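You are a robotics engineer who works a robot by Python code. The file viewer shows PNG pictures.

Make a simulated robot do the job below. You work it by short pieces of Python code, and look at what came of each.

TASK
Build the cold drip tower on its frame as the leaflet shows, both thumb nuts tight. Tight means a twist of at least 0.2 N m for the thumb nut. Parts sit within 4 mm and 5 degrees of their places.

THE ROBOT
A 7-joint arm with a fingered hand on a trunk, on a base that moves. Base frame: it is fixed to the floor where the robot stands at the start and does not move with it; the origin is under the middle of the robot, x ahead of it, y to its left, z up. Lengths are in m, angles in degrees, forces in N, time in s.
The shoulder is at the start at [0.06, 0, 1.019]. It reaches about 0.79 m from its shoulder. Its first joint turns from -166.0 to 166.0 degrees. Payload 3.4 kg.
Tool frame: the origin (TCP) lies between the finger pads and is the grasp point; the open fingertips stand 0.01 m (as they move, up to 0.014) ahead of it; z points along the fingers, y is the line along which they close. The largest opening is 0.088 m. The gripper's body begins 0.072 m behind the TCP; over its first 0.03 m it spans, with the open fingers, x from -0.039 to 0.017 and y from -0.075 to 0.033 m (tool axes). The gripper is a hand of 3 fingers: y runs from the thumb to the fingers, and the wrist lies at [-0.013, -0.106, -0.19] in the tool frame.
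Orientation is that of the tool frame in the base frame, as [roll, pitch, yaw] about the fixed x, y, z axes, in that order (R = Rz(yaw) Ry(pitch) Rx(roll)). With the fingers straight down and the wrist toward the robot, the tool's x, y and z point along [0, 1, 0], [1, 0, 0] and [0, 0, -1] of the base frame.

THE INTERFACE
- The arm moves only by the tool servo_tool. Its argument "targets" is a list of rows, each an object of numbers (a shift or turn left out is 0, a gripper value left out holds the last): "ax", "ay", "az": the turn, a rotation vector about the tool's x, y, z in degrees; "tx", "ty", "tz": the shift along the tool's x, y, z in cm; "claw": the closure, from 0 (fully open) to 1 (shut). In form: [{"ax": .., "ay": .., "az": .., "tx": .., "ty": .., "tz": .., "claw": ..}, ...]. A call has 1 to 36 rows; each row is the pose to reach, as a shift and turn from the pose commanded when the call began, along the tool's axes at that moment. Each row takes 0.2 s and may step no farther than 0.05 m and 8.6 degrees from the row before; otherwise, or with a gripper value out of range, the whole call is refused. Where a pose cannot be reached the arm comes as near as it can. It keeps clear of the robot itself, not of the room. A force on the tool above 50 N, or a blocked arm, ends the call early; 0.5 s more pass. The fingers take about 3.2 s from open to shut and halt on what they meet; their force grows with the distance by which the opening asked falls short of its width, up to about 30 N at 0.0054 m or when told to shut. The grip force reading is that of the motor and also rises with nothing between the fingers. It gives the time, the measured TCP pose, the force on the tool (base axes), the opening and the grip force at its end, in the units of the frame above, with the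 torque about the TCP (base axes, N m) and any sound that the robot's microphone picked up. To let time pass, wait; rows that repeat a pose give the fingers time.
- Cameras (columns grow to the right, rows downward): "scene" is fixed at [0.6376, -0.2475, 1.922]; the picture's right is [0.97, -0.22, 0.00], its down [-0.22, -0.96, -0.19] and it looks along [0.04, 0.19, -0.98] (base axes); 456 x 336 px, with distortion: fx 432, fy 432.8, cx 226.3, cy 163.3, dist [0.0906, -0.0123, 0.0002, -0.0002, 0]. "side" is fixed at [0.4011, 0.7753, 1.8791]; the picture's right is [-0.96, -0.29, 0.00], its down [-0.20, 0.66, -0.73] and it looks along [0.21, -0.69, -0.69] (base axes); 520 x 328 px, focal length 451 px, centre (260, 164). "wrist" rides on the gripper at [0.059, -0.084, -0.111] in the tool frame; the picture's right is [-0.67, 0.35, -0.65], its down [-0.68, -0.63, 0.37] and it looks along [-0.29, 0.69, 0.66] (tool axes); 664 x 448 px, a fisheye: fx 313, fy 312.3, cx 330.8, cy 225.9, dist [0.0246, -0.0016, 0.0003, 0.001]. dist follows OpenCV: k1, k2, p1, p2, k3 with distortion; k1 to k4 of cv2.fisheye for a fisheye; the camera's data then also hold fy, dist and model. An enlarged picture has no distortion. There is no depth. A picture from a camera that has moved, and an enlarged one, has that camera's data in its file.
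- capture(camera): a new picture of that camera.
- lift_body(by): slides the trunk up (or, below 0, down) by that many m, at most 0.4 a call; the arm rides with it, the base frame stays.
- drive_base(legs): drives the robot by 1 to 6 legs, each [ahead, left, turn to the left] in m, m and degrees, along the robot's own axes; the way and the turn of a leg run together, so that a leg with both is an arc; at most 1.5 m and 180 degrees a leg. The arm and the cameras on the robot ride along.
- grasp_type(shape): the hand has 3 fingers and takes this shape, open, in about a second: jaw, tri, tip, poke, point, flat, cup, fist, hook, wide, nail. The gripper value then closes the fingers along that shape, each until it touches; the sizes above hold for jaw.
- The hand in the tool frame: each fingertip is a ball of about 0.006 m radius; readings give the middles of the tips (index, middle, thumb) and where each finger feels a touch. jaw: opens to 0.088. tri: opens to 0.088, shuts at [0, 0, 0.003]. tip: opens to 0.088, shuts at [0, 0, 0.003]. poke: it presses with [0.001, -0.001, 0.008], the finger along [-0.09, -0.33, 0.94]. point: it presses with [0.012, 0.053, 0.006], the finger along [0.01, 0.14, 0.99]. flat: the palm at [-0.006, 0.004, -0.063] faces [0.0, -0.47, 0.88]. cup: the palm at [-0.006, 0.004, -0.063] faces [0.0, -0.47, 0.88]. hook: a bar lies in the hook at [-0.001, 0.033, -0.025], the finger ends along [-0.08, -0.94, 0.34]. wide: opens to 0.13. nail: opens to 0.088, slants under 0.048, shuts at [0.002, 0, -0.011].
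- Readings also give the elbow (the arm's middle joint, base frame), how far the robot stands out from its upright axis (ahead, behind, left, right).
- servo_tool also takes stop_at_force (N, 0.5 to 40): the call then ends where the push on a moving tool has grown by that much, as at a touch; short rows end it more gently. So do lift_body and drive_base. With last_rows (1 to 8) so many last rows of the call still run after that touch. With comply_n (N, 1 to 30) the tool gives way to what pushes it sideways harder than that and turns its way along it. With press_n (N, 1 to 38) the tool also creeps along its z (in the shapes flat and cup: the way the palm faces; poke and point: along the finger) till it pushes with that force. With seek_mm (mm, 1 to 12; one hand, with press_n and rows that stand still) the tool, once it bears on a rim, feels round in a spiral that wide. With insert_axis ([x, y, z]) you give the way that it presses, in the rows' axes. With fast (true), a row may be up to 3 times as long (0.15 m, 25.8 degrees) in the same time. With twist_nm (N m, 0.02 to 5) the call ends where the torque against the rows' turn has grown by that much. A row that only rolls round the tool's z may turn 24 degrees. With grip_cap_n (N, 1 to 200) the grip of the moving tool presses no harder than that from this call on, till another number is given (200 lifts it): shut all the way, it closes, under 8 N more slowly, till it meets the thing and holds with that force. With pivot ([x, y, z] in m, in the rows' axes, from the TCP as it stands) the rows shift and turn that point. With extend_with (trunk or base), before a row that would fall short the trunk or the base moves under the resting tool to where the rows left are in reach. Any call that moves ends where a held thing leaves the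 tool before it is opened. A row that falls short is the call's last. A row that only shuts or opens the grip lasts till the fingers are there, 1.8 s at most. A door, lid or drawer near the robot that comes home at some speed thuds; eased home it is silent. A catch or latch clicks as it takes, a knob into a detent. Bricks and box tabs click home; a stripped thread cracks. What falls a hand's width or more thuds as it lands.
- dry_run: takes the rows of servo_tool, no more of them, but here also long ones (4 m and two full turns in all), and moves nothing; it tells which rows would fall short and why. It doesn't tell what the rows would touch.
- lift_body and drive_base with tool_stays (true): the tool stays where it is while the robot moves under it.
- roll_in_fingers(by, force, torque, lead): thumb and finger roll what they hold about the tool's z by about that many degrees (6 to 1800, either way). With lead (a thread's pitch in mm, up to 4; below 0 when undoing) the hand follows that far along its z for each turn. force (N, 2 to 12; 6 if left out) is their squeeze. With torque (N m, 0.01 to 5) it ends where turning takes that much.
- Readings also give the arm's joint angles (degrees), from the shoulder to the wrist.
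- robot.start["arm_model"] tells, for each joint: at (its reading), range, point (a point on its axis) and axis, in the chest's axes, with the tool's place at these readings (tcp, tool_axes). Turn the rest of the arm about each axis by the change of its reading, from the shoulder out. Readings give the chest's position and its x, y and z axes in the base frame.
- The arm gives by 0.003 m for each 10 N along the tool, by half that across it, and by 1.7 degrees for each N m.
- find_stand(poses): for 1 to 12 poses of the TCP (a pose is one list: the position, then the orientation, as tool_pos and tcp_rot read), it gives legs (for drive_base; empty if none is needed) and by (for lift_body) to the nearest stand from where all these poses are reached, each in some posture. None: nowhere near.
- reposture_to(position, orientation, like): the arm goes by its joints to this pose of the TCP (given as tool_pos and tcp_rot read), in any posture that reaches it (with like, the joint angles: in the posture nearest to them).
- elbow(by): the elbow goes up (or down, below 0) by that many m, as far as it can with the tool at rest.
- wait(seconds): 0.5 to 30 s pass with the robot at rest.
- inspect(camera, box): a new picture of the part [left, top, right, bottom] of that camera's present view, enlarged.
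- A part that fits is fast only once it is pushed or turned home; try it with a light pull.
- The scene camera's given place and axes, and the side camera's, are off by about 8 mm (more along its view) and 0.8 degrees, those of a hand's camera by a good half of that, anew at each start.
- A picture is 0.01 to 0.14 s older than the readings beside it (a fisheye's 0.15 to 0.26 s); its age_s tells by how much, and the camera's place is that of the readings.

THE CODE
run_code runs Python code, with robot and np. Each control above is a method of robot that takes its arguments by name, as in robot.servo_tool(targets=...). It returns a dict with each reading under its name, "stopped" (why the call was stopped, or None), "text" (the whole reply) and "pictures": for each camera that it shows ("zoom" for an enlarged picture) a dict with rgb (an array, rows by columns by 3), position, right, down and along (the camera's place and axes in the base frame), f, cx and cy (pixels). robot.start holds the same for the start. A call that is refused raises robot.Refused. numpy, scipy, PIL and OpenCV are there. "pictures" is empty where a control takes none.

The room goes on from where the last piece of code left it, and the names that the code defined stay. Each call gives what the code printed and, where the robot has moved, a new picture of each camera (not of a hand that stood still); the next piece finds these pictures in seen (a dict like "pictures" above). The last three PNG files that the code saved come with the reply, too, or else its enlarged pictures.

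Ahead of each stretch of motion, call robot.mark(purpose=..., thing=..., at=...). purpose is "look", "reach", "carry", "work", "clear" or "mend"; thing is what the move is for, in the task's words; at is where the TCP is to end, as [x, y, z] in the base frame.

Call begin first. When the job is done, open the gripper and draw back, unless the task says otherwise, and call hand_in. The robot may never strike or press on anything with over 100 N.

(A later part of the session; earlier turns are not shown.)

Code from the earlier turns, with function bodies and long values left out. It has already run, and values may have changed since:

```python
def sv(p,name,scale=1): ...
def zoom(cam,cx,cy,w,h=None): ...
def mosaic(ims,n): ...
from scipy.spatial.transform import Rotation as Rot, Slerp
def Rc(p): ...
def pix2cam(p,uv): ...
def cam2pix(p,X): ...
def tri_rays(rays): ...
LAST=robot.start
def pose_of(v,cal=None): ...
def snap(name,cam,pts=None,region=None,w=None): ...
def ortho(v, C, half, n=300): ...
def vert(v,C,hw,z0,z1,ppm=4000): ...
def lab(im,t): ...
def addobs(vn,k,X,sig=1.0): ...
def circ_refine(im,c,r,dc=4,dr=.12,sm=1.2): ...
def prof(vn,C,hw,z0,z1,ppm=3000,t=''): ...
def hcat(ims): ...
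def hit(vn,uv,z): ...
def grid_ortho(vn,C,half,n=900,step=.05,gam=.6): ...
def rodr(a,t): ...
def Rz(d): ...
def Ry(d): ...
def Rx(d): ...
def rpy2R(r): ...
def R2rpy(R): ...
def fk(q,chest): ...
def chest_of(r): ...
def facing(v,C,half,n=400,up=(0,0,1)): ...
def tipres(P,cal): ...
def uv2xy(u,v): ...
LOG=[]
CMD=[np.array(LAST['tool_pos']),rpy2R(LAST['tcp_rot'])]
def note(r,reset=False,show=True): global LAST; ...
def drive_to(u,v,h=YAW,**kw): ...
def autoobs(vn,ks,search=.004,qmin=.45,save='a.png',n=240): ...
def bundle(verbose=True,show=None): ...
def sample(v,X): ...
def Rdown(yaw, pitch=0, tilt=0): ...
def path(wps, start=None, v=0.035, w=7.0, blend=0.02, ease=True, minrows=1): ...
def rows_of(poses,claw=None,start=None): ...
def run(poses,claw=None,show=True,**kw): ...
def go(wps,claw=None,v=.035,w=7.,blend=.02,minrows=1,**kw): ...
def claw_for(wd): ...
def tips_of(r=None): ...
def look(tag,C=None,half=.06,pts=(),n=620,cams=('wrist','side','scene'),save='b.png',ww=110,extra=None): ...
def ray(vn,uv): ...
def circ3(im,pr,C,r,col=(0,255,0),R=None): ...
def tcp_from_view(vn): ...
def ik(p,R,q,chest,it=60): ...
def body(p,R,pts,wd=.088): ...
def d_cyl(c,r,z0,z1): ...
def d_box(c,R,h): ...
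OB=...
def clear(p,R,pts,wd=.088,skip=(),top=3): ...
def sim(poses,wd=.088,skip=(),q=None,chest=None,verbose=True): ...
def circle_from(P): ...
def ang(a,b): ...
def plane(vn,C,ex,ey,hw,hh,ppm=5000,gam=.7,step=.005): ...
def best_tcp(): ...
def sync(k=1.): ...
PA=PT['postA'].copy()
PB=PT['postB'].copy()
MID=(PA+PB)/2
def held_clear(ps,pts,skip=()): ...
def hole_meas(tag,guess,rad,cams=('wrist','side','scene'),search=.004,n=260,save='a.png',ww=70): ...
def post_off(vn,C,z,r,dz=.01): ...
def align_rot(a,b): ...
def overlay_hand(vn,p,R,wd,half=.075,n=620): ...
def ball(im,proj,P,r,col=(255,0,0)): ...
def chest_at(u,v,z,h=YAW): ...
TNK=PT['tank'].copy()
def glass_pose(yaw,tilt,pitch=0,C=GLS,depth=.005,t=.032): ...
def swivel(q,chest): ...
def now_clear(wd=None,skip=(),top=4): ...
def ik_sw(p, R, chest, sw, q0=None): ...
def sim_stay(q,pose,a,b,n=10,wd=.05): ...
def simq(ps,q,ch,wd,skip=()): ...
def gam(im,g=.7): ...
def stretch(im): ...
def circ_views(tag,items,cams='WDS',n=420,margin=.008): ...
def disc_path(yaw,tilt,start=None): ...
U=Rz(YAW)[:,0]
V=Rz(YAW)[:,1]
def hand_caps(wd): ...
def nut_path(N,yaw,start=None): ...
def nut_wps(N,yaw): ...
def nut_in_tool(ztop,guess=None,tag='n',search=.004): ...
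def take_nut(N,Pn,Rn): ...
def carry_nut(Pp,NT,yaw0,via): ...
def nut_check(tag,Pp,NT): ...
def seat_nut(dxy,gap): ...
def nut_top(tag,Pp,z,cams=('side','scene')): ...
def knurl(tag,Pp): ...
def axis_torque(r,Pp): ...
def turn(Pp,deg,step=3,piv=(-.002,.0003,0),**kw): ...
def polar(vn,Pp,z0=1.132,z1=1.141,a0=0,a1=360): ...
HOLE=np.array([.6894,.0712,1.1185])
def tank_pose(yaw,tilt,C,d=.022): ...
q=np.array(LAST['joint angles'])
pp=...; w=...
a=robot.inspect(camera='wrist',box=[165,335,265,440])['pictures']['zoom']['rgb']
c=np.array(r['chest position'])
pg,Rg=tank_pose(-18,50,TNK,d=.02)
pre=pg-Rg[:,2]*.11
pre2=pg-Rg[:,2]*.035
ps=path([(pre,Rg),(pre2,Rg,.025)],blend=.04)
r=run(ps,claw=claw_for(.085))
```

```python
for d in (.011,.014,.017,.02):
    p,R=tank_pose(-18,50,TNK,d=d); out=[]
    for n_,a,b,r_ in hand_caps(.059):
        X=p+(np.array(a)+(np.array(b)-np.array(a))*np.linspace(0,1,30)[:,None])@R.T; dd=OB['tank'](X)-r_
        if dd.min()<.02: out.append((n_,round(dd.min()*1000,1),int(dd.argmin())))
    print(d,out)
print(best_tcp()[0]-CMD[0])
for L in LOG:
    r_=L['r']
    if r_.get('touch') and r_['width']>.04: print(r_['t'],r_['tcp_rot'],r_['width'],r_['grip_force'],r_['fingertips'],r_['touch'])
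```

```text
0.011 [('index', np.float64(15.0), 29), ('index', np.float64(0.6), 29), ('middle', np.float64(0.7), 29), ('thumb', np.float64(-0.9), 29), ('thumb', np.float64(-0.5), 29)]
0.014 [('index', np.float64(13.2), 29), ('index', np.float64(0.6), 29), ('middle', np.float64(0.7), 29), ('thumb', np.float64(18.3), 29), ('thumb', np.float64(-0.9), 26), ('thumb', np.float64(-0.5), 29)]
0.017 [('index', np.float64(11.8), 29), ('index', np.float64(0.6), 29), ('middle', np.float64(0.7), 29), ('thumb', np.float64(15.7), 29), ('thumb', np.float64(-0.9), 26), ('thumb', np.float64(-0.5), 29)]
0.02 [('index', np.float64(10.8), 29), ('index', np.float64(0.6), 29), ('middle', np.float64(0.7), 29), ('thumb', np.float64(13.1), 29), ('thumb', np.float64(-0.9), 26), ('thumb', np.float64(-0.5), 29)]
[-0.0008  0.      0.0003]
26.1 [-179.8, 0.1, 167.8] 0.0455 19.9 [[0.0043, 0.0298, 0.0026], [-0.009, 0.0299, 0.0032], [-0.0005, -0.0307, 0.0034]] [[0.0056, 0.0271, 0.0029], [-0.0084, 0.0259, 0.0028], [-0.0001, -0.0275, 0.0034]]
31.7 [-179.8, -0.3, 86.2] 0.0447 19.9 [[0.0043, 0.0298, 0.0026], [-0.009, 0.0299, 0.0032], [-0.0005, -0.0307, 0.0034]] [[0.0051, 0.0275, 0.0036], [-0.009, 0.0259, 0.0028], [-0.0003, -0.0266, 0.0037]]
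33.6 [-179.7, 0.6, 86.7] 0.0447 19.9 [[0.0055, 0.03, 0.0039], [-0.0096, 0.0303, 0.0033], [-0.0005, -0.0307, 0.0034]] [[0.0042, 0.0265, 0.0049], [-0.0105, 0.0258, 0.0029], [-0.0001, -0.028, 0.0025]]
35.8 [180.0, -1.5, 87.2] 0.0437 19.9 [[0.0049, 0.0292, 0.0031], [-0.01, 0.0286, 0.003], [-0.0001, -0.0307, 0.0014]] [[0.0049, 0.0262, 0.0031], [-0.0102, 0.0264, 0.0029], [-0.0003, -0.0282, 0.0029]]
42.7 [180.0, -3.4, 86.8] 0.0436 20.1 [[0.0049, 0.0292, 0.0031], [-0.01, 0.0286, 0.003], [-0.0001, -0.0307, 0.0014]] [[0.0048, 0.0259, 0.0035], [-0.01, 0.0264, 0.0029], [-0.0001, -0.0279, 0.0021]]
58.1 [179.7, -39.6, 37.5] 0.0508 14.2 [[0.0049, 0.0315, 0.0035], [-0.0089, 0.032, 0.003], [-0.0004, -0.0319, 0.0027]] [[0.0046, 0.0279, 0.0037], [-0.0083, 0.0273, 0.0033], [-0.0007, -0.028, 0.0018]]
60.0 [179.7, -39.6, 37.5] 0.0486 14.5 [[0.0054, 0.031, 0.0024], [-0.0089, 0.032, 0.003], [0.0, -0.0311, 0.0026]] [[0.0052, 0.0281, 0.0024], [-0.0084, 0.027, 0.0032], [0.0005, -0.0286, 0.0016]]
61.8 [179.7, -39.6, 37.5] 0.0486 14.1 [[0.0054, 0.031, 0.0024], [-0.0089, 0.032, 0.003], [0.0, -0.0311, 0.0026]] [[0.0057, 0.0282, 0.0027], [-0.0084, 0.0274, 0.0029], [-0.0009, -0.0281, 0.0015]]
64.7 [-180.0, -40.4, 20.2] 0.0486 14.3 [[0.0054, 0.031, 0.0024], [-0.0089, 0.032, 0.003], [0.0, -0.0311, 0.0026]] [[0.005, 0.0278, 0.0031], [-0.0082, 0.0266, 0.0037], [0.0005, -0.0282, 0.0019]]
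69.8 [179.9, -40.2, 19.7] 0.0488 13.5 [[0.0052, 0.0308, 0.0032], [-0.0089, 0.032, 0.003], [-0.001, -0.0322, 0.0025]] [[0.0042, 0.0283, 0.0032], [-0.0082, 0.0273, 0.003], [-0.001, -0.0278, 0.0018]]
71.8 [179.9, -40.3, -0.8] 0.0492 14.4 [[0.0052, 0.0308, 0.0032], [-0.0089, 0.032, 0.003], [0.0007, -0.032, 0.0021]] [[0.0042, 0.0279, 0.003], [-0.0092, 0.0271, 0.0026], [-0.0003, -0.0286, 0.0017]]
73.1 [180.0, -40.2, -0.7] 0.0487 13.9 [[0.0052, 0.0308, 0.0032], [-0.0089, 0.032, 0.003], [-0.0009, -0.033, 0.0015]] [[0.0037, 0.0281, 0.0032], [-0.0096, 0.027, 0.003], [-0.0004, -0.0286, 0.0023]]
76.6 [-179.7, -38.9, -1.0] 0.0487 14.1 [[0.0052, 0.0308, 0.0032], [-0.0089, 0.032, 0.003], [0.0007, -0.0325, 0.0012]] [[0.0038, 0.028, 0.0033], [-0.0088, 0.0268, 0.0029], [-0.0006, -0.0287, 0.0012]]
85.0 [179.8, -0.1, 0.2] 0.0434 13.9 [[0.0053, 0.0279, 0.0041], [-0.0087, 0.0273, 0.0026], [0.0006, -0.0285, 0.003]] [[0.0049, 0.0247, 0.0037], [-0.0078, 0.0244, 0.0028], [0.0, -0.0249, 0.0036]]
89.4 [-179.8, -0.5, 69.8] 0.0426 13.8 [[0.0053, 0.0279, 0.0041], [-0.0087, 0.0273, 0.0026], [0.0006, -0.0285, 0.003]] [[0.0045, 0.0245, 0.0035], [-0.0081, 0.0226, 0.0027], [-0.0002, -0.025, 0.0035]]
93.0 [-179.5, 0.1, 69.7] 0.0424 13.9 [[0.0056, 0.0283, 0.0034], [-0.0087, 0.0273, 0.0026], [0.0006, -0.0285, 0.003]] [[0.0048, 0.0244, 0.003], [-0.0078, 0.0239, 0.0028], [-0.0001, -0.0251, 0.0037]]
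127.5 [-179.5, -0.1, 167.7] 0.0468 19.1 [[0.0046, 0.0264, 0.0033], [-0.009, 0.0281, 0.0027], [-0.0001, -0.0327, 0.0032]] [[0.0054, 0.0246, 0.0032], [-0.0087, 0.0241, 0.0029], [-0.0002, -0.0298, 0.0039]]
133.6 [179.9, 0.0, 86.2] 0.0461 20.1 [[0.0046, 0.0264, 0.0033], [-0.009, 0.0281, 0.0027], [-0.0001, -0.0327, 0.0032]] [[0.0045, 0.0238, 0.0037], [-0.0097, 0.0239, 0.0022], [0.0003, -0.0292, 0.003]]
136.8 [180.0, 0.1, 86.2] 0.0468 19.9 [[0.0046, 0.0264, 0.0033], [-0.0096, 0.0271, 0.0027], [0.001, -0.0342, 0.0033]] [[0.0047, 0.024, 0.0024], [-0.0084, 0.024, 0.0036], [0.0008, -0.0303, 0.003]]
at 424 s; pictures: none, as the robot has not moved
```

```python
pg,Rg=tank_pose(-18,50,TNK,d=.017); pg=pg+[.0006,0,0]
robot.mark(purpose='reach',thing='tank',at=[float(x) for x in pg])
ps=path([(pg,Rg)],v=.015)
r=run(ps,claw=[claw_for(x) for x in np.linspace(.085,.076,len(ps))],stop_at_force=5)
if not r['stopped']:
    r=run([(pg,Rg)],claw=1,grip_cap_n=14)
    look('t2',C=TNK-[0,0,.01],half=.08,extra=lambda im,pr: circ3(im,pr,TNK,.0295))
```

```text
t 426.8 stop None pos [0.9673 0.0693 0.9307] rot [-179.9, -49.9, -18.0] meas-cmd [ 0.3 -1.1 -1.7] [0.09 0.08 0.08]
  F [-1.0, -0.4, -0.8] T [-0.02, 0.02, 0.01] w 0.0783 g 0.0 q [3.8, 61.7, -13.8, 52.2, -55.1, 39.5, 151.9] el [0.5691, 0.3064, 1.1325] chest [0.2656, 0.3494, 1.0389]
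  tips [[0.0052, 0.043, 0.0037], [-0.0091, 0.0439, 0.0031], [-0.0003, -0.0444, 0.003]] {"joints allow a turn about the tool's z of": [20.0, -20.0]}
t 428.6 stop None pos [0.9673 0.0696 0.9309] rot [-179.9, -49.9, -17.9] meas-cmd [ 0.3 -0.8 -1.5] [0.09 0.08 0.18]
  F [-0.1, 1.0, 0.3] T [-0.04, -0.01, -0.02] w 0.0591 g 14.1 q [3.8, 61.6, -13.8, 52.3, -55.2, 39.4, 151.9] el [0.5691, 0.3064, 1.1325] chest [0.2656, 0.3495, 1.0389]
  tips [[0.0042, 0.0364, 0.005], [-0.0105, 0.0344, 0.002], [0.0002, -0.0321, 0.0026]] {'mean force': [-0.09, 0.09, 0.19], 'touch': [[0.0065, 0.0305, -0.0078], [-0.0087, 0.0298, 0.0038], [0.0014, -0.0283, 0.0029]], "joints allow a turn about the tool's z of": [20.0, -20.0]}
at 429 s; pictures: scene, wrist, side, b.png
```

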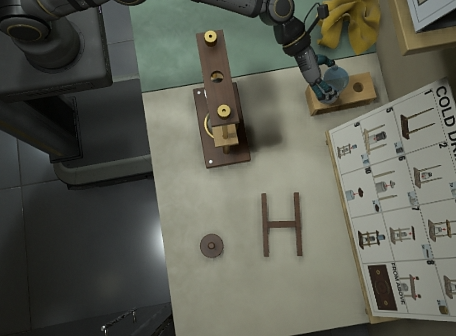

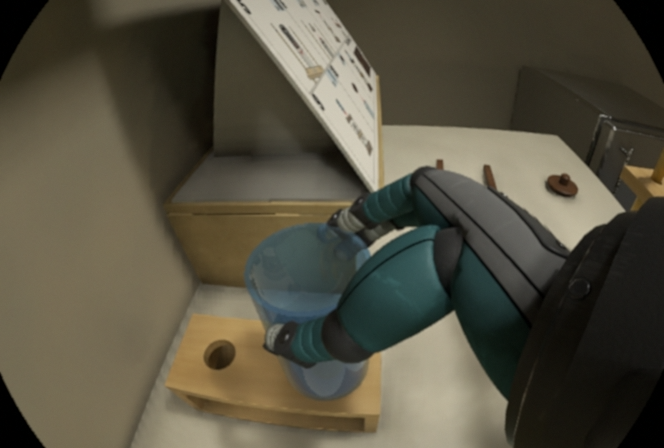

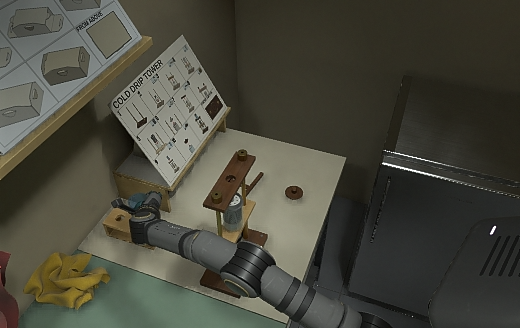

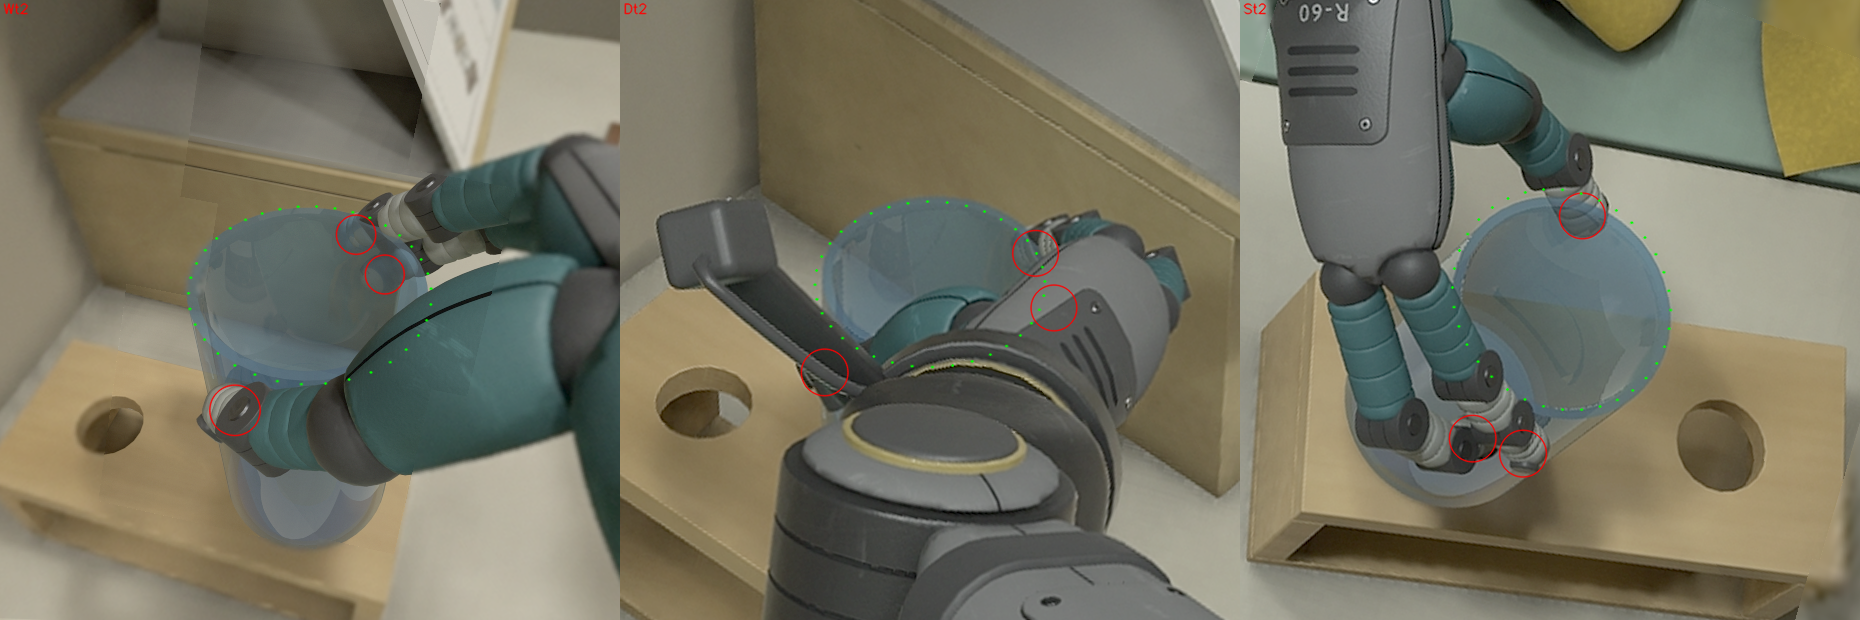

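```python
robot.mark(purpose='carry',thing='tank',at=[.689,.071,1.208])
OBtank=OB.pop('tank')
ps=path([(pg+[0,0,.06],Rg)],v=.015); sim(ps,.059)
r=run(ps,claw=1,stop_at_force=6)
C=TNK+[0,-.001,.06]
look('t3',C=C-[0,0,.07],half=.11,pts=[C,C-[0,0,.14]],extra=lambda im,pr: (circ3(im,pr,C,.0295),circ3(im,pr,C-[0,0,.105],.0295)))
```

```text
rows 6 ik err 0.0 q [  5.1  56.1 -10.8  50.3 -52.3  44.  143.7] elbow [0.5577 0.3041 1.1564] [(0.0515, 'dshelf', 'fore', 3), (0.0614, 'leaflet', 'middle', 0), (0.0646, 'nutA', 'fore', 5), (0.0712, 'postA', 'fore', 5)]
t 431.5 stop None pos [0.9679 0.0693 0.9919] rot [-179.9, -49.9, -18.0] meas-cmd [ 0.9 -1.1 -0.5] [0.09 0.08 0.08]
  F [-0.1, -0.6, -1.4] T [-0.02, 0.03, -0.04] w 0.0585 g 13.7 q [5.1, 56.3, -11.3, 49.9, -51.5, 43.8, 143.1] el [0.5572, 0.3038, 1.1553] chest [0.2657, 0.3494, 1.0389]
  tips [[0.0042, 0.0364, 0.005], [-0.0105, 0.0344, 0.002], [-0.0011, -0.0312, 0.0027]] {'touch': [[0.0063, 0.0312, -0.0074], [-0.0089, 0.0305, 0.0041], [0.0003, -0.0269, 0.0029]], "joints allow a turn about the tool's z of": [20.0, -30.0]}
at 431 s; pictures: scene, wrist, side, b.png
```

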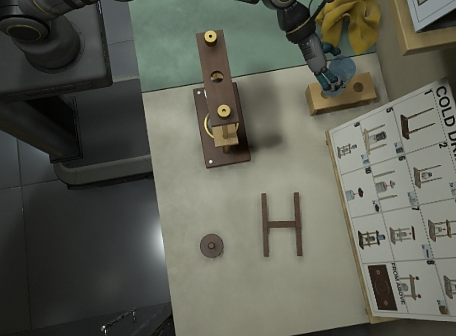

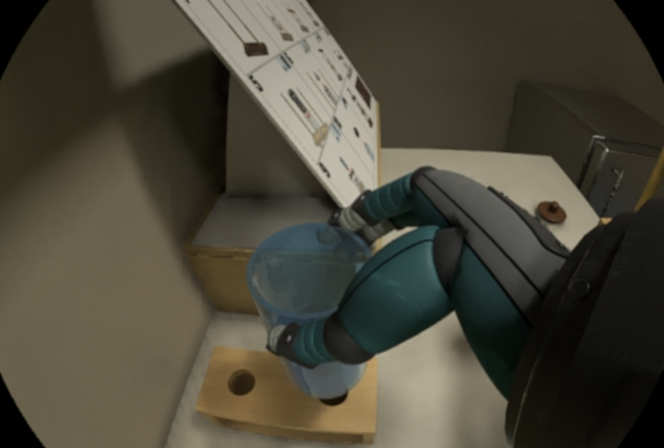

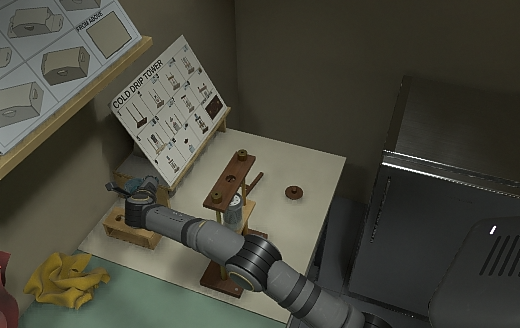

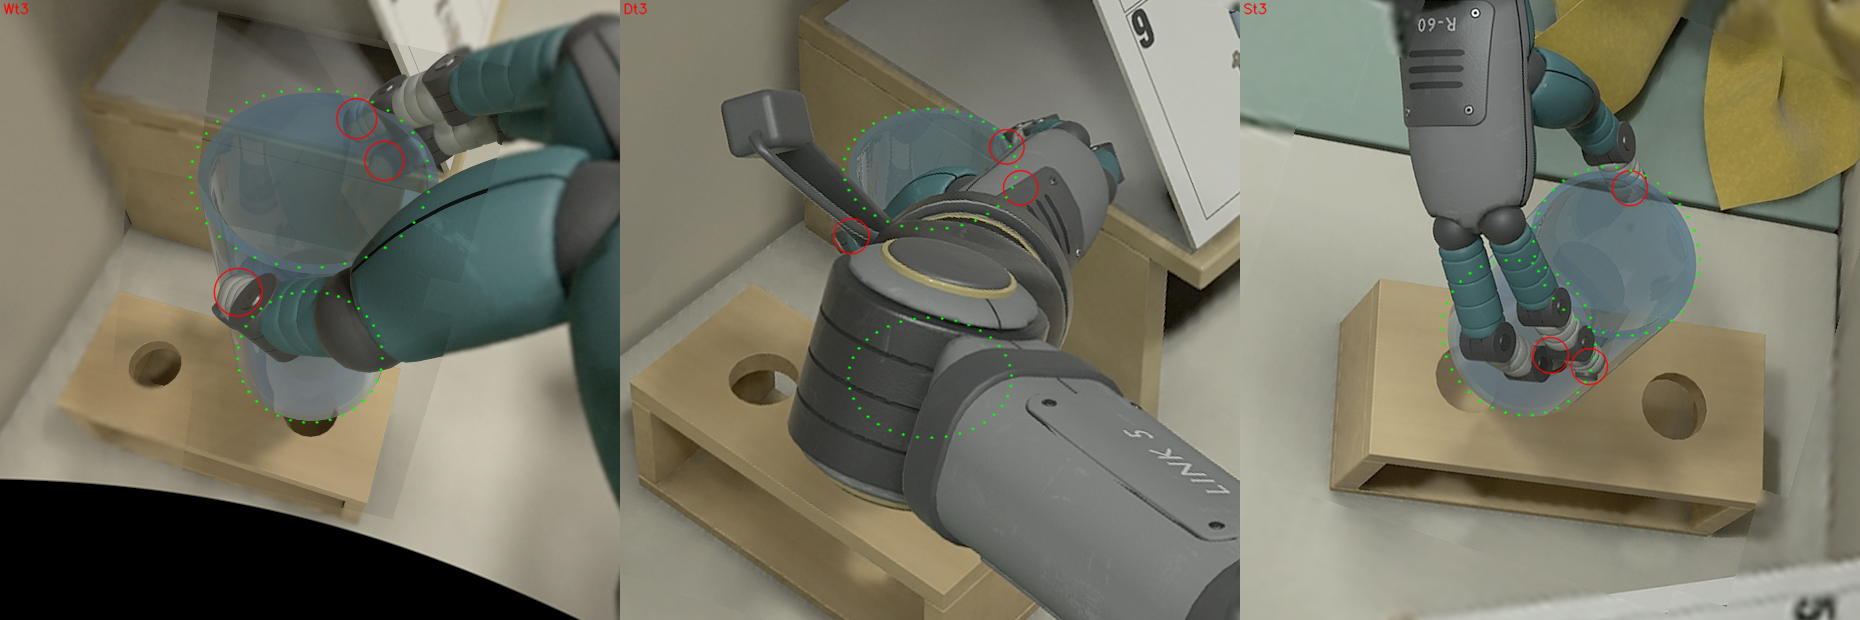

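```python
q0=np.array(LAST['joint angles']); ch0=chest_of(LAST)
topT=CMD[1].T@(TNK+[0,-.001,.06]-CMD[0]); axT=CMD[1].T@np.array([0,0,1.])
tp_=[]
for dz,rr in [(0,.0295),(.05,.0295),(.105,.0295),(.13,.012),(.16,.012)]:
    for a in np.linspace(0,2*np.pi,12,endpoint=False): tp_.append(topT+CMD[1].T@np.array([rr*np.cos(a),rr*np.sin(a),-dz]))
for yaw in (-18,-5,10,25,40):
    Rp=Rdown(yaw,0,50); pp=HOLE+[0,0,.105+.07]-Rp@topT
    ps=path([(CMD[0]+[-.005,0,.04],None),(np.array([.81,.075,pp[2]+.005]),Rdown(-18+(yaw+18)*.6,0,50)),(pp,Rp)],blend=.05)
    q,s=simq(ps,q0,ch0,.059); print(yaw,len(ps),s,np.round(q)); print('  ',held_clear(ps,tp_))
    ps=path([(pp-[0,0,.07],Rp)],start=(pp,Rp)); q,s=simq(ps,q,ch0,.059); print('   down',s,np.round(q),swivel(q,ch0))
    X,rr,nm=body(*ps[-1],fk(q,ch0)[2],.059)
    for cam,o in (('side',np.array([.4011,.7753,1.8791])),('scene',np.array([.6376,-.2475,1.922]))):
        for T_ in (HOLE,HOLE+[0,0,.105]):
            d=(o-T_)/np.linalg.norm(o-T_); e=X-T_; dist=np.linalg.norm(e-np.outer(e@d,d),axis=1)-rr; print('    ',cam,round(dist.min(),3),nm[dist.argmin()],end='')
    print()
```

```text
-18 15 (0.0541, 'dshelf', 'fore') j6min 45 j7 111..142 j4 50..91 step 8 sw -3.0 [ 12. -12.  -9.  91. -42.  55. 111.]
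   [(0.015, 'dshelf', 14), (0.0156, 'dshelf', 13), (0.0174, 'dshelf', 12), (0.0418, 'dshelf', 11), (0.0498, 'nutA', 14)]
   down (0.0628, 'nutB', 'middle') j6min 46 j7 112..122 j4 94..107 step 5 sw -2.7 [ 14. -15.  -7. 107. -49.  46. 122.] (np.float64(-2.7), np.float64(0.3969))
     side 0.005 wrist     side -0.014 cam     scene -0.005 index     scene 0.021 thumb
-5 15 (0.0541, 'dshelf', 'fore') j6min 45 j7 87..142 j4 50..94 step 8 sw -3.9 [ 20. -15.  -9.  94. -23.  45.  87.]
   [(0.015, 'dshelf', 14), (0.0156, 'dshelf', 13), (0.0175, 'dshelf', 12), (0.0421, 'dshelf', 11), (0.0499, 'nutA', 13)]
   down (0.0611, 'nutB', 'middle') j6min 33 j7 88..95 j4 96..109 step 5 sw -3.2 [ 22. -17.  -7. 109. -29.  33.  95.] (np.float64(-3.2), np.float64(0.3892))
     side 0.036 thumb     side -0.007 cam     scene -0.005 index     scene 0.021 thumb
10 15 (0.0541, 'dshelf', 'fore') j6min 41 j7 51..142 j4 50..92 step 11 sw -3.8 [ 29. -13. -11.  92.   8.  42.  51.]
   [(0.015, 'dshelf', 14), (0.0156, 'dshelf', 13), (0.0174, 'dshelf', 12), (0.0418, 'dshelf', 11), (0.0497, 'nutA', 14)]
   down (0.0609, 'nutB', 'middle') j6min 30 j7 48..50 j4 95..108 step 5 sw -4.5 [ 28. -16. -11. 108.  10.  30.  48.] (np.float64(-4.5), np.float64(0.3941))
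     side 0.033 thumb     side 0.006 middle     scene -0.006 index     scene 0.022 thumb
25 15 (0.0541, 'dshelf', 'fore') j6min 37 j7 20..142 j4 50..87 step 16 sw -0.8 [45. -7. -5. 87. 36. 53. 20.]
   [(0.015, 'dshelf', 14), (0.0156, 'dshelf', 13), (0.0174, 'dshelf', 12), (0.0419, 'dshelf', 11), (0.0498, 'nutA', 13)]
   down (0.0626, 'nutB', 'middle') j6min 42 j7 9..18 j4 90..102 step 5 sw -1.3 [ 44. -10.  -6. 102.  43.  42.   9.] (np.float64(-1.3), np.float64(0.413))
     side 0.031 thumb     side -0.0 middle     scene -0.006 index     scene 0.023 thumb
40 15 (0.0541, 'dshelf', 'fore') j6min 33 j7 3..142 j4 50..77 step 16 sw -0.4 [65.  2.  9. 77. 49. 67.  3.]
   [(0.015, 'dshelf', 14), (0.0156, 'dshelf', 13), (0.0174, 'dshelf', 12), (0.0421, 'dshelf', 11), (0.0497, 'nutA', 14)]
   down (0.0661, 'nutB', 'middle') j6min 59 j7 -9..1 j4 80..93 step 6 sw 0.3 [65. -1.  9. 93. 55. 59. -9.] (np.float64(0.3), np.float64(0.4428))
     side 0.034 thumb     side 0.001 middle     scene -0.004 index     scene 0.023 index
at 431 s; pictures: none, as the robot has not moved
```

```python
yaw=0; Rp=Rdown(yaw,0,50); pp=HOLE+[0,0,.105+.07]-Rp@topT
ps=path([(CMD[0]+[-.005,0,.04],None),(np.array([.81,.075,pp[2]+.008]),Rdown(-7,0,50)),(pp,Rp,.025)],blend=.05,v=.03)
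sim(ps,.059); print(held_clear(ps,tp_))
r=run(ps,claw=1)
C=CMD[0]+CMD[1]@topT
look('t4',C=C-[0,0,.09],half=.11,pts=[C,C-[0,0,.14],HOLE],extra=lambda im,pr: (circ3(im,pr,C,.0295),circ3(im,pr,C-[0,0,.105],.0295),circ3(im,pr,HOLE,.0125)))
sv(prof('Dt4',HOLE,.045,1.10,1.24,6000),'c.png')
```

```text
rows 18 ik err 0.0 q [ 22.8 -14.6  -9.7  93.5 -13.2  42.5  75.5] elbow [0.2944 0.3548 1.2997] [(0.0539, 'dshelf', 'fore', 0), (0.0647, 'nutA', 'fore', 0), (0.0664, 'leaflet', 'index', 0), (0.0718, 'postA', 'fore', 0)]
[(0.015, 'dshelf', 17), (0.0157, 'dshelf', 16), (0.0171, 'dshelf', 15), (0.025, 'dshelf', 14), (0.0456, 'dshelf', 13)]
t 435.8 stop None pos [0.6879 0.0727 1.2792] rot [179.7, -50.2, 0.1] meas-cmd [-0.4  0.9 -0.4] [-0.19 -0.2  -0.13]
  F [0.0, -0.9, -1.4] T [0.03, -0.01, -0.02] w 0.0585 g 13.7 q [23.1, -14.3, -9.3, 93.3, -13.6, 42.2, 76.1] el [0.2968, 0.3551, 1.2974] chest [0.2657, 0.3509, 1.0388]
  tips [[0.0042, 0.0364, 0.005], [-0.0096, 0.0336, 0.0038], [-0.0011, -0.0312, 0.0027]] {'touch': [[0.0055, 0.0309, -0.0083], [-0.0086, 0.0307, 0.0032], [-0.0009, -0.0271, 0.0035]], "joints allow a turn about the tool's z of": [70.0, -170.0]}
at 436 s; pictures: scene, wrist, side, b.png, c.png
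```

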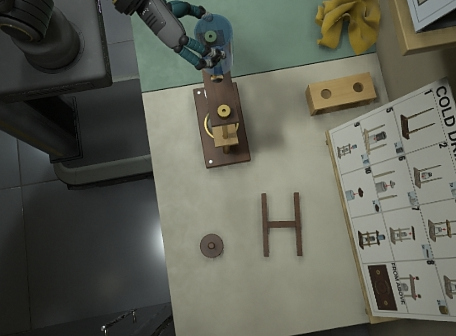

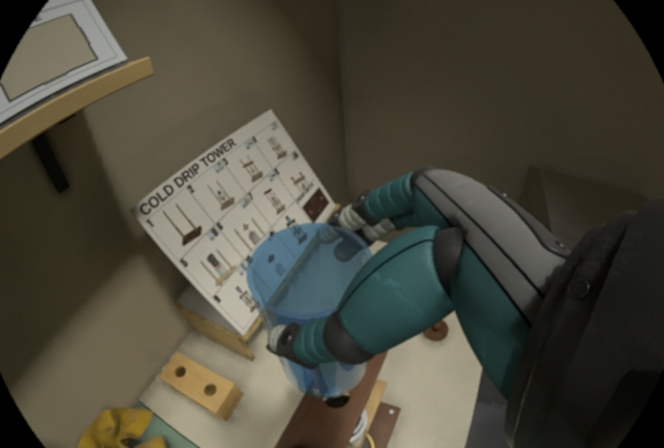

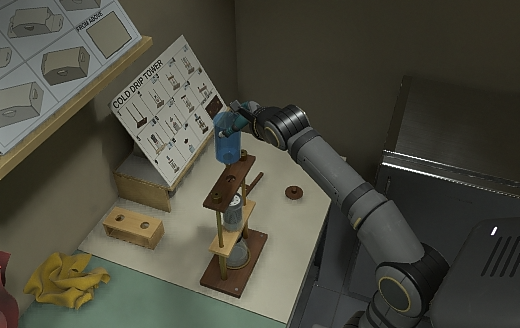

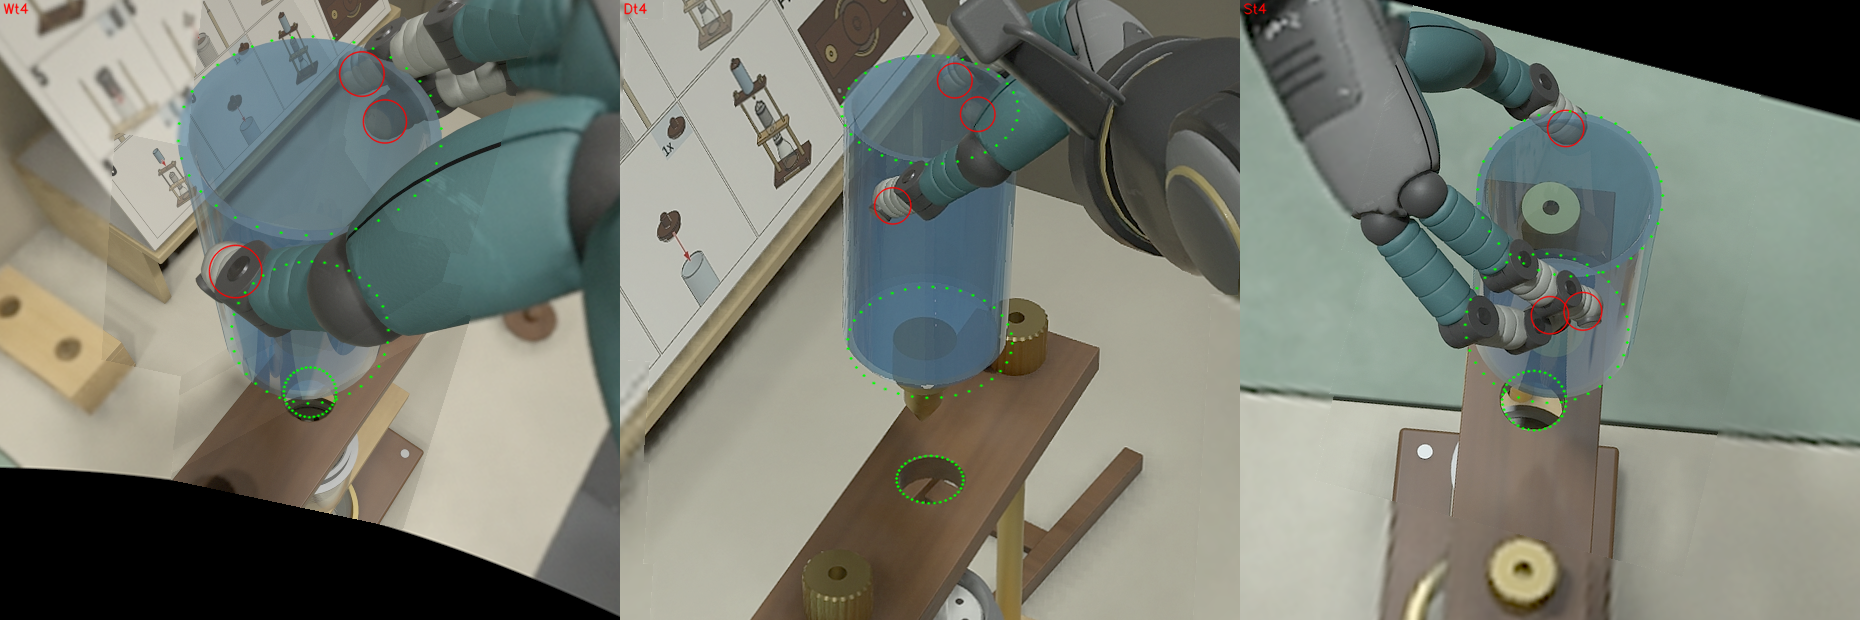

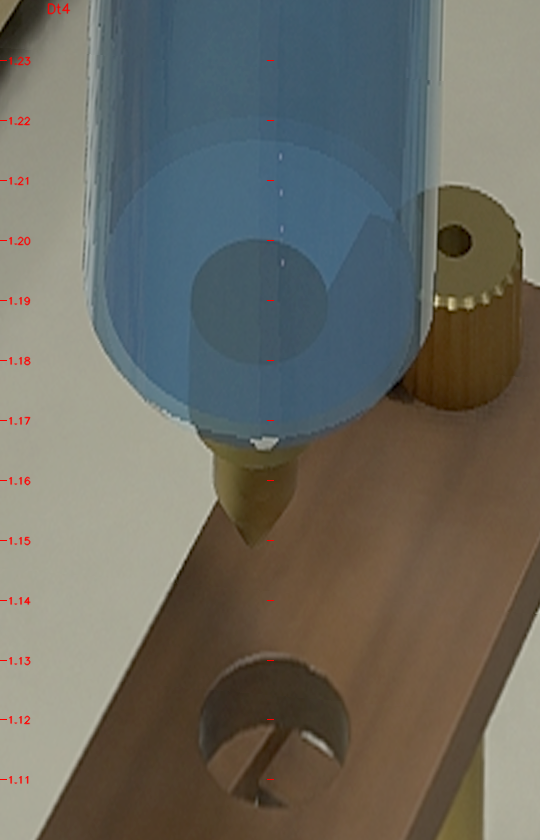

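```python
G={'top':C.copy(),'sp':np.array([.6915,.0725,1.1885]),'hole':HOLE.copy()}
H=hole_meas('t5',G,{'top':.0295,'sp':.0115,'hole':.0125},cams=('side','scene'),search=.004,n=300)
M={}
for k in G:
    M[k],e=tri_rays([H['D',k],H['S',k]]); print(k,M[k],np.round(np.array(e)*1000,2))
ax=M['top']-M['sp']; print(np.linalg.norm(ax),np.degrees(ax[:2]/ax[2]))
```

```text
Dt5 top [ 0.28 -1.22] r 29.33 q 0.6
Dt5 sp [ 0.14 -1.96] r 11.56 q 0.5
Dt5 hole [-0.93  0.16] r 12.59 q 0.62
St5 top [-0.26 -0.1 ] r 29.43 q 0.65
St5 sp [0.94 0.69] r 11.5 q 0.47
St5 hole [-0.51  0.21] r 12.49 q 0.76
top [0.6892 0.0708 1.2942] [0.13 0.13]
sp [0.6917 0.0722 1.1901] [0.68 0.68]
hole [0.6887 0.0714 1.1185] [0.21 0.21]
0.10406787884134588 [-1.3473 -0.799 ]
at 436 s; pictures: a.png
```

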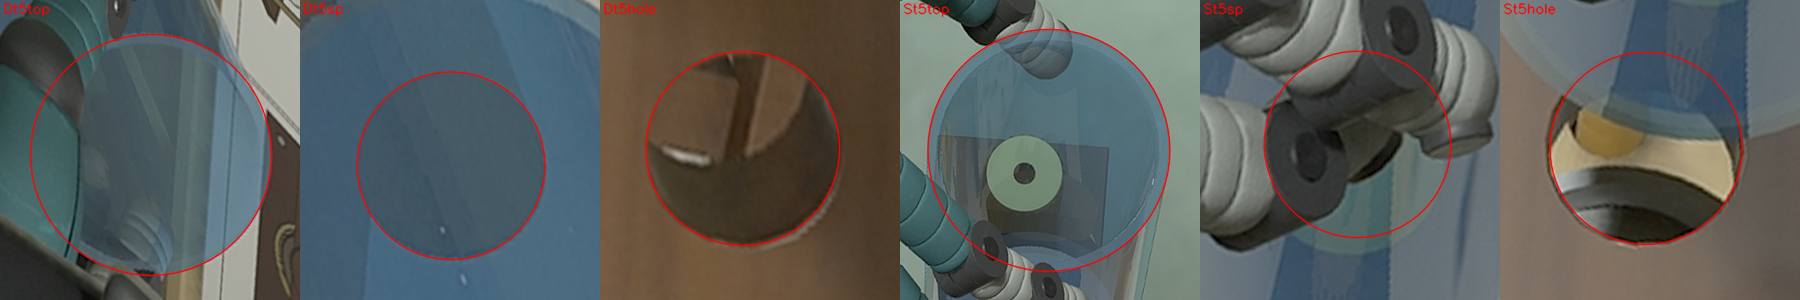

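```python
Cb=np.array([.6915,.0715,1.1925])
H2=hole_meas('t6',{'fl':Cb},{'fl':.0258},cams=('wrist','side','scene'),search=.003,n=500,ww=110)
print(tri_rays([H2['D','fl'],H2['S','fl']]))
sv(circ_views('t6',[(Cb,[.0258])],n=600),'b.png')
o,d=H['D','sp']
for z in (1.188,1.189,1.19,1.191): print(z,o+d*(z-o[2])/d[2])
```

```text
Wt6 fl [-0.29  0.96] r 26.03 q 0.31
Dt6 fl [-2.1   2.68] r 26.39 q 0.39
St6 fl [ 0.07 -0.28] r 25.97 q 0.41
(array([0.691 , 0.072 , 1.1903]), [np.float64(0.0007067096329649246), np.float64(0.000706709632965012)])
1.188 [0.6919 0.07   1.188 ]
1.189 [0.6914 0.071  1.189 ]
1.19 [0.691  0.0721 1.19  ]
1.191 [0.6906 0.0731 1.191 ]
at 436 s; pictures: a.png, b.png
```

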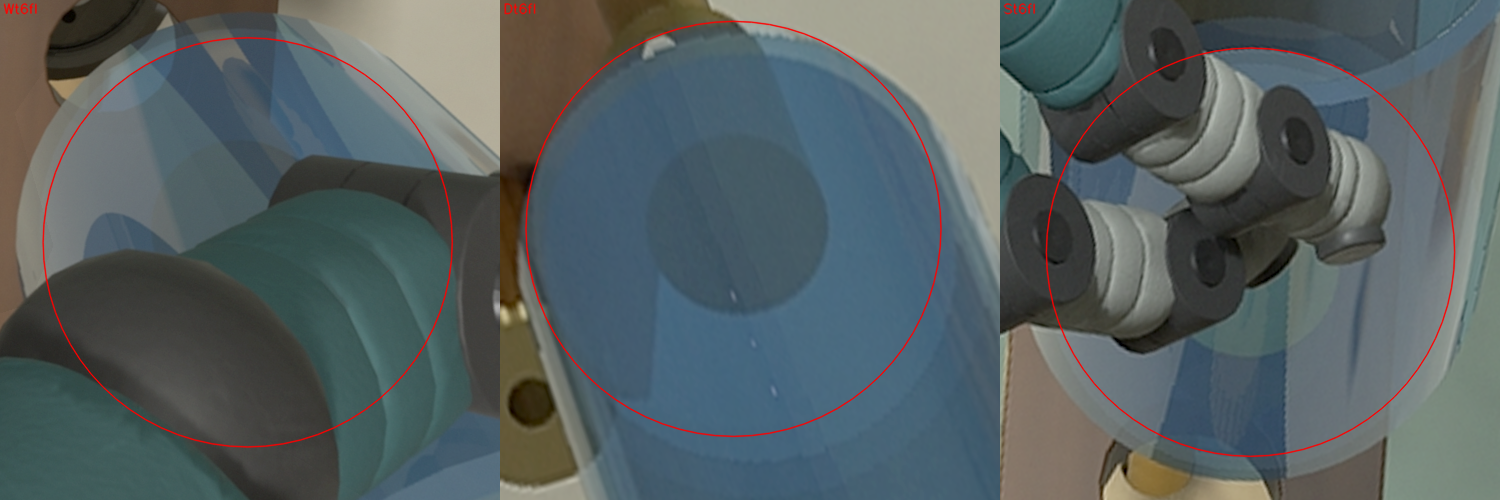

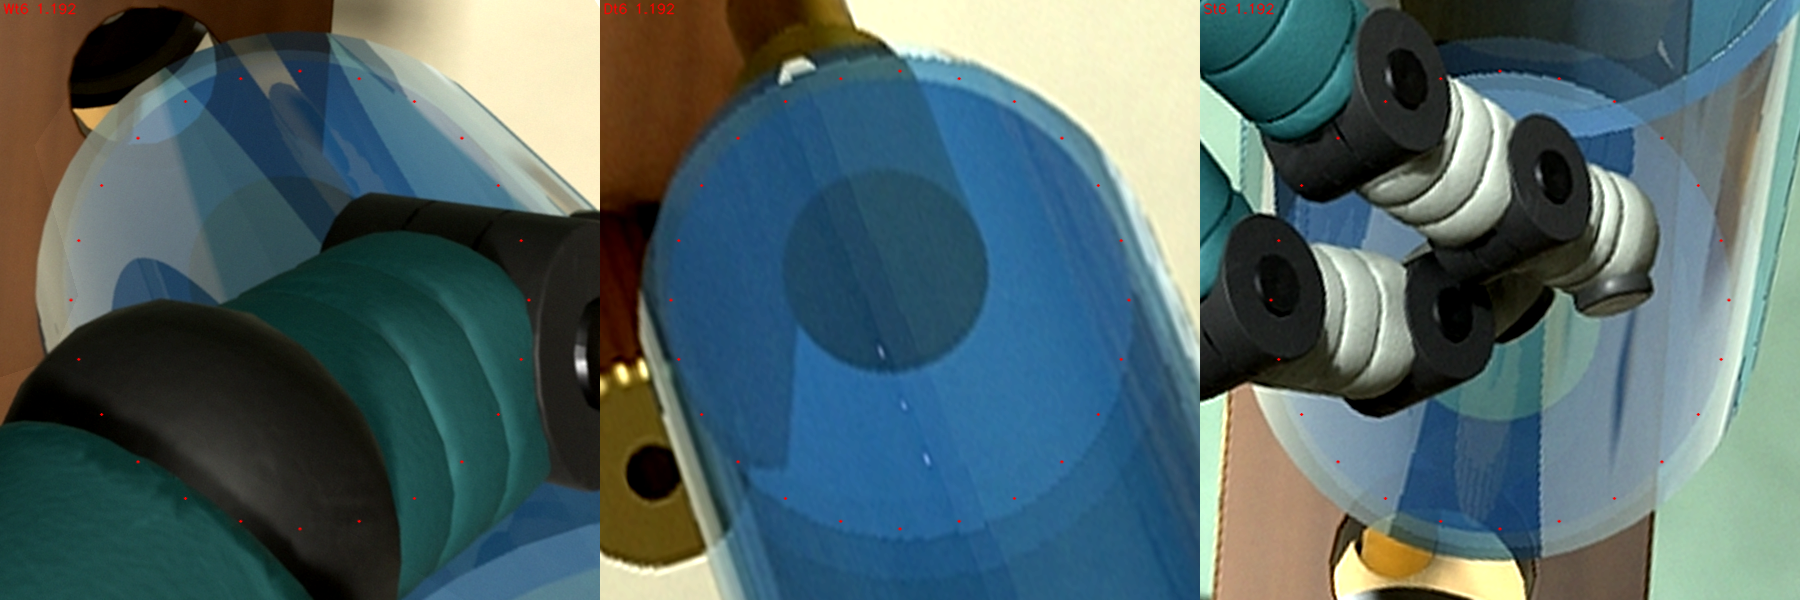

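```python
HOLE=np.array([.6888,.0713,1.1185]); sp=np.array([.6914,.0709,1.1889]); top=M['top']
ax=(top-sp)/np.linalg.norm(top-sp); dR=Rot.from_rotvec(np.cross(ax,[0,0,1.])).as_matrix()
Rn=dR@CMD[1]; pseat=HOLE+dR@(CMD[0]-sp); print(pseat)
robot.mark(purpose='carry',thing='tank',at=[float(x) for x in pseat])
ps=path([(pseat+[0,0,.05],Rn),(pseat+[0,0,.023],Rn)],v=.012,blend=.008)
r=run(ps,claw=1,stop_at_force=4)
def tank_meas(tag,h):
    G={'top':HOLE+[0,0,h+.1053],'sp':HOLE+[0,0,h]}
    H=hole_meas(tag,G,{'top':.0295,'sp':.0115},cams=('side','scene'),search=.003,n=300)
    t,e=tri_rays([H['D','top'],H['S','top']]); o,d=H['D','sp']; s=o+d*(t[2]-.1053-o[2])/d[2]
    print('top',t,np.round(e[0]*1000,2),'sp',s,'off mm',np.round((t-HOLE)*1000,1),np.round((s-HOLE)*1000,1))
    sv(hcat([circ_views(tag,[(s,[.0115,.0295])],cams='DS',n=600),prof('D'+tag,HOLE,.045,1.09,1.19,6000)]),'b.png'); return t,s
top,sp=tank_meas('t7',.023)
```

```text
[0.6876 0.0723 1.2092]
t 438.3 stop None pos [0.6874 0.0715 1.2315] rot [-180.0, -48.9, -0.2] meas-cmd [-0.2 -0.8 -0.7] [ 0.06 -0.09 -0.2 ]
  F [0.3, -0.4, -1.2] T [-0.03, 0.0, -0.03] w 0.0593 g 13.9 q [24.3, -16.1, -8.4, 103.2, -16.0, 35.5, 78.3] el [0.2893, 0.3614, 1.297] chest [0.2657, 0.3509, 1.0388]
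  tips [[0.0048, 0.0371, 0.0058], [-0.0096, 0.0335, 0.0042], [-0.0003, -0.0309, 0.0028]] {'touch': [[0.0053, 0.0304, -0.0083], [-0.008, 0.0301, 0.0033], [-0.0002, -0.0283, 0.0031]], "joints allow a turn about the tool's z of": [100.0, -200.0]}
Dt7 top [0.28 0.22] r 28.77 q 0.53
Dt7 sp [-2.39  1.34] r 11.45 q 0.31
St7 top [-0.01 -0.96] r 29.64 q 0.61
St7 sp [ 2.19 -0.27] r 11.29 q 0.52
top [0.6891 0.0708 1.2461] 0.27 sp [0.6867 0.072  1.1408] off mm [  0.3  -0.5 127.6] [-2.1  0.7 22.3]
at 438 s; pictures: scene, wrist, side, a.png, b.png
```

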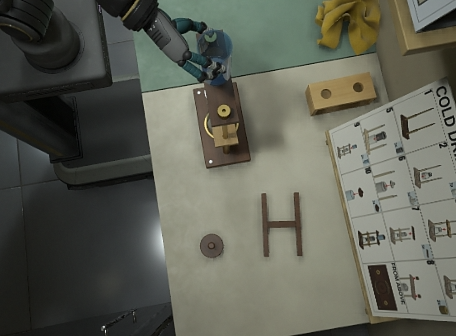

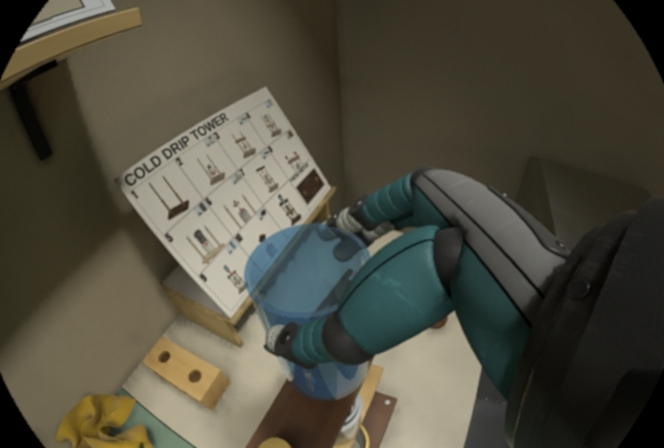

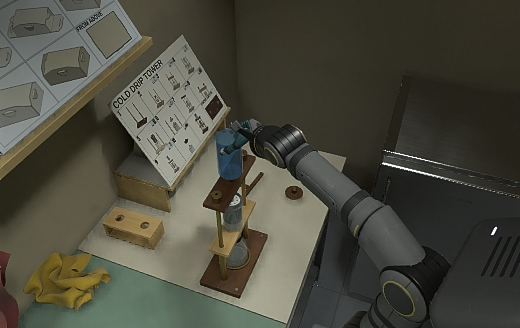

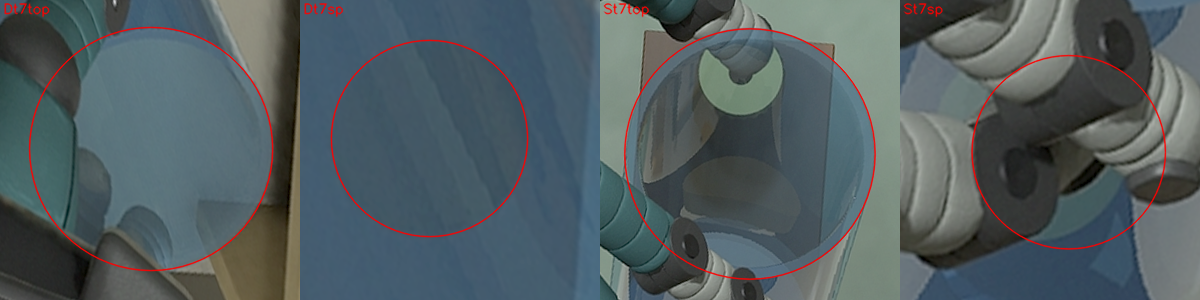

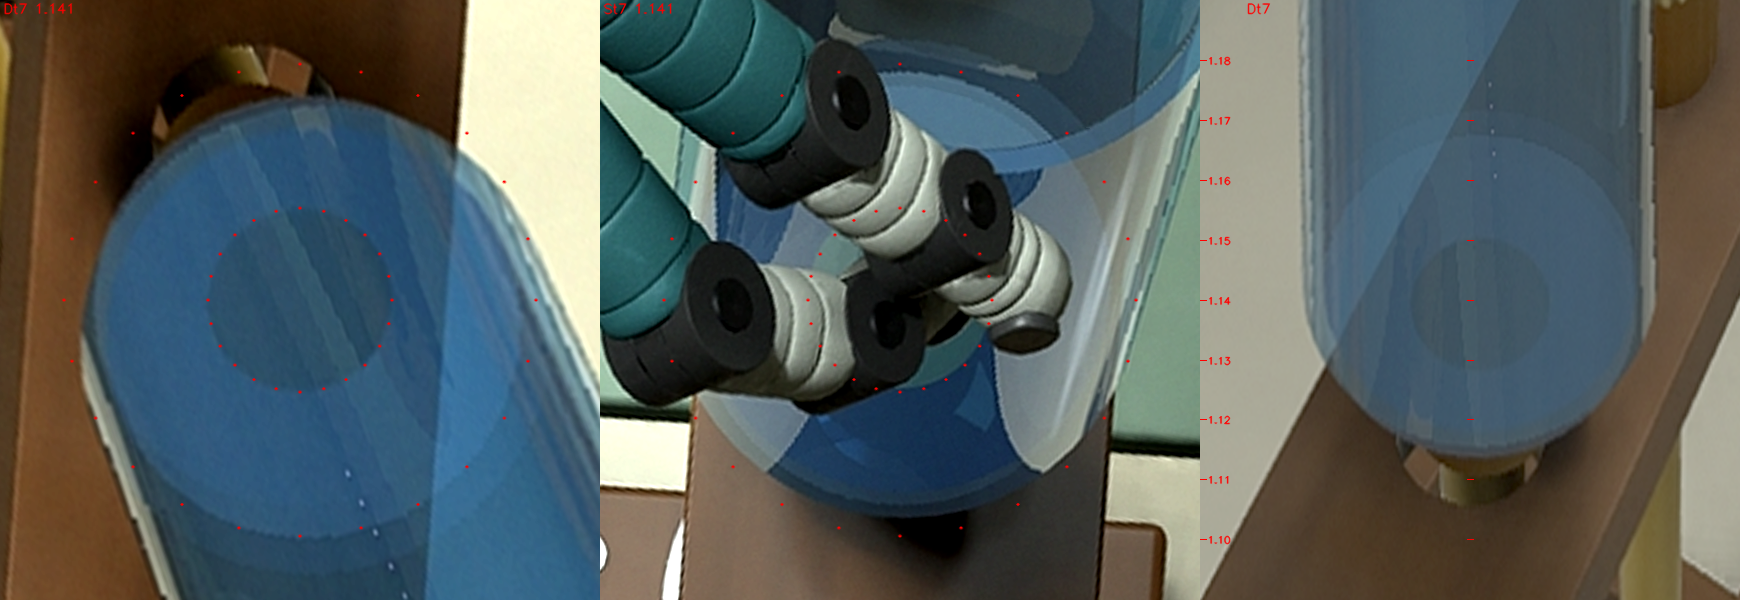

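```python
ax=(top-sp)/np.linalg.norm(top-sp); col=sp-ax*.018
dR=Rot.from_rotvec(.6*np.cross(ax,[0,0,1.])).as_matrix()
Rn=dR@CMD[1]; pseat=HOLE-[0,0,.018]+dR@(CMD[0]-col); print(pseat,CMD[0])
ps=[(pseat+[0,0,h],Rn) for h in (.0215,.020,.017,.013,.008,.004,.002,.0005,-.001,-.002)]
r=run(ps,claw=1,stop_at_force=3)
top,sp=tank_meas('t8',r['tool_pos'][2]-pseat[2]+.0007)
```

```text
[0.6886 0.0722 1.2099] [0.6876 0.0723 1.2322]
t 440.6 stop None pos [0.689  0.071  1.2085] rot [178.9, -49.4, 0.6] meas-cmd [ 0.4 -1.2  0.6] [-0.25  0.2  -0.23]
  F [-0.4, 0.5, 1.3] T [0.02, 0.03, -0.01] w 0.0576 g 13.5 q [25.6, -16.8, -7.4, 108.6, -17.9, 30.2, 80.7] el [0.2874, 0.3648, 1.2991] chest [0.2656, 0.3511, 1.0388]
  tips [[0.0051, 0.0362, 0.0055], [-0.009, 0.0334, 0.0034], [-0.0013, -0.0312, 0.0032]] {'touch': [[0.0059, 0.0312, -0.0079], [-0.0077, 0.0313, 0.0044], [0.0005, -0.0275, 0.0027]], "joints allow a turn about the tool's z of": [130.0, -240.0]}
Dt8 top [ 1.27 -2.05] r 29.32 q 0.51
Dt8 sp [ 1.21 -2.14] r 11.64 q 0.28
St8 top [ 0.83 -0.81] r 29.5 q 0.64
St8 sp [ 2.74 -0.36] r 11.46 q 0.48
top [0.6896 0.0701 1.2239] 0.07 sp [0.6897 0.0699 1.1186] off mm [  0.8  -1.2 105.4] [ 0.9 -1.4  0.1]
at 441 s; pictures: scene, wrist, side, a.png, b.png
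```

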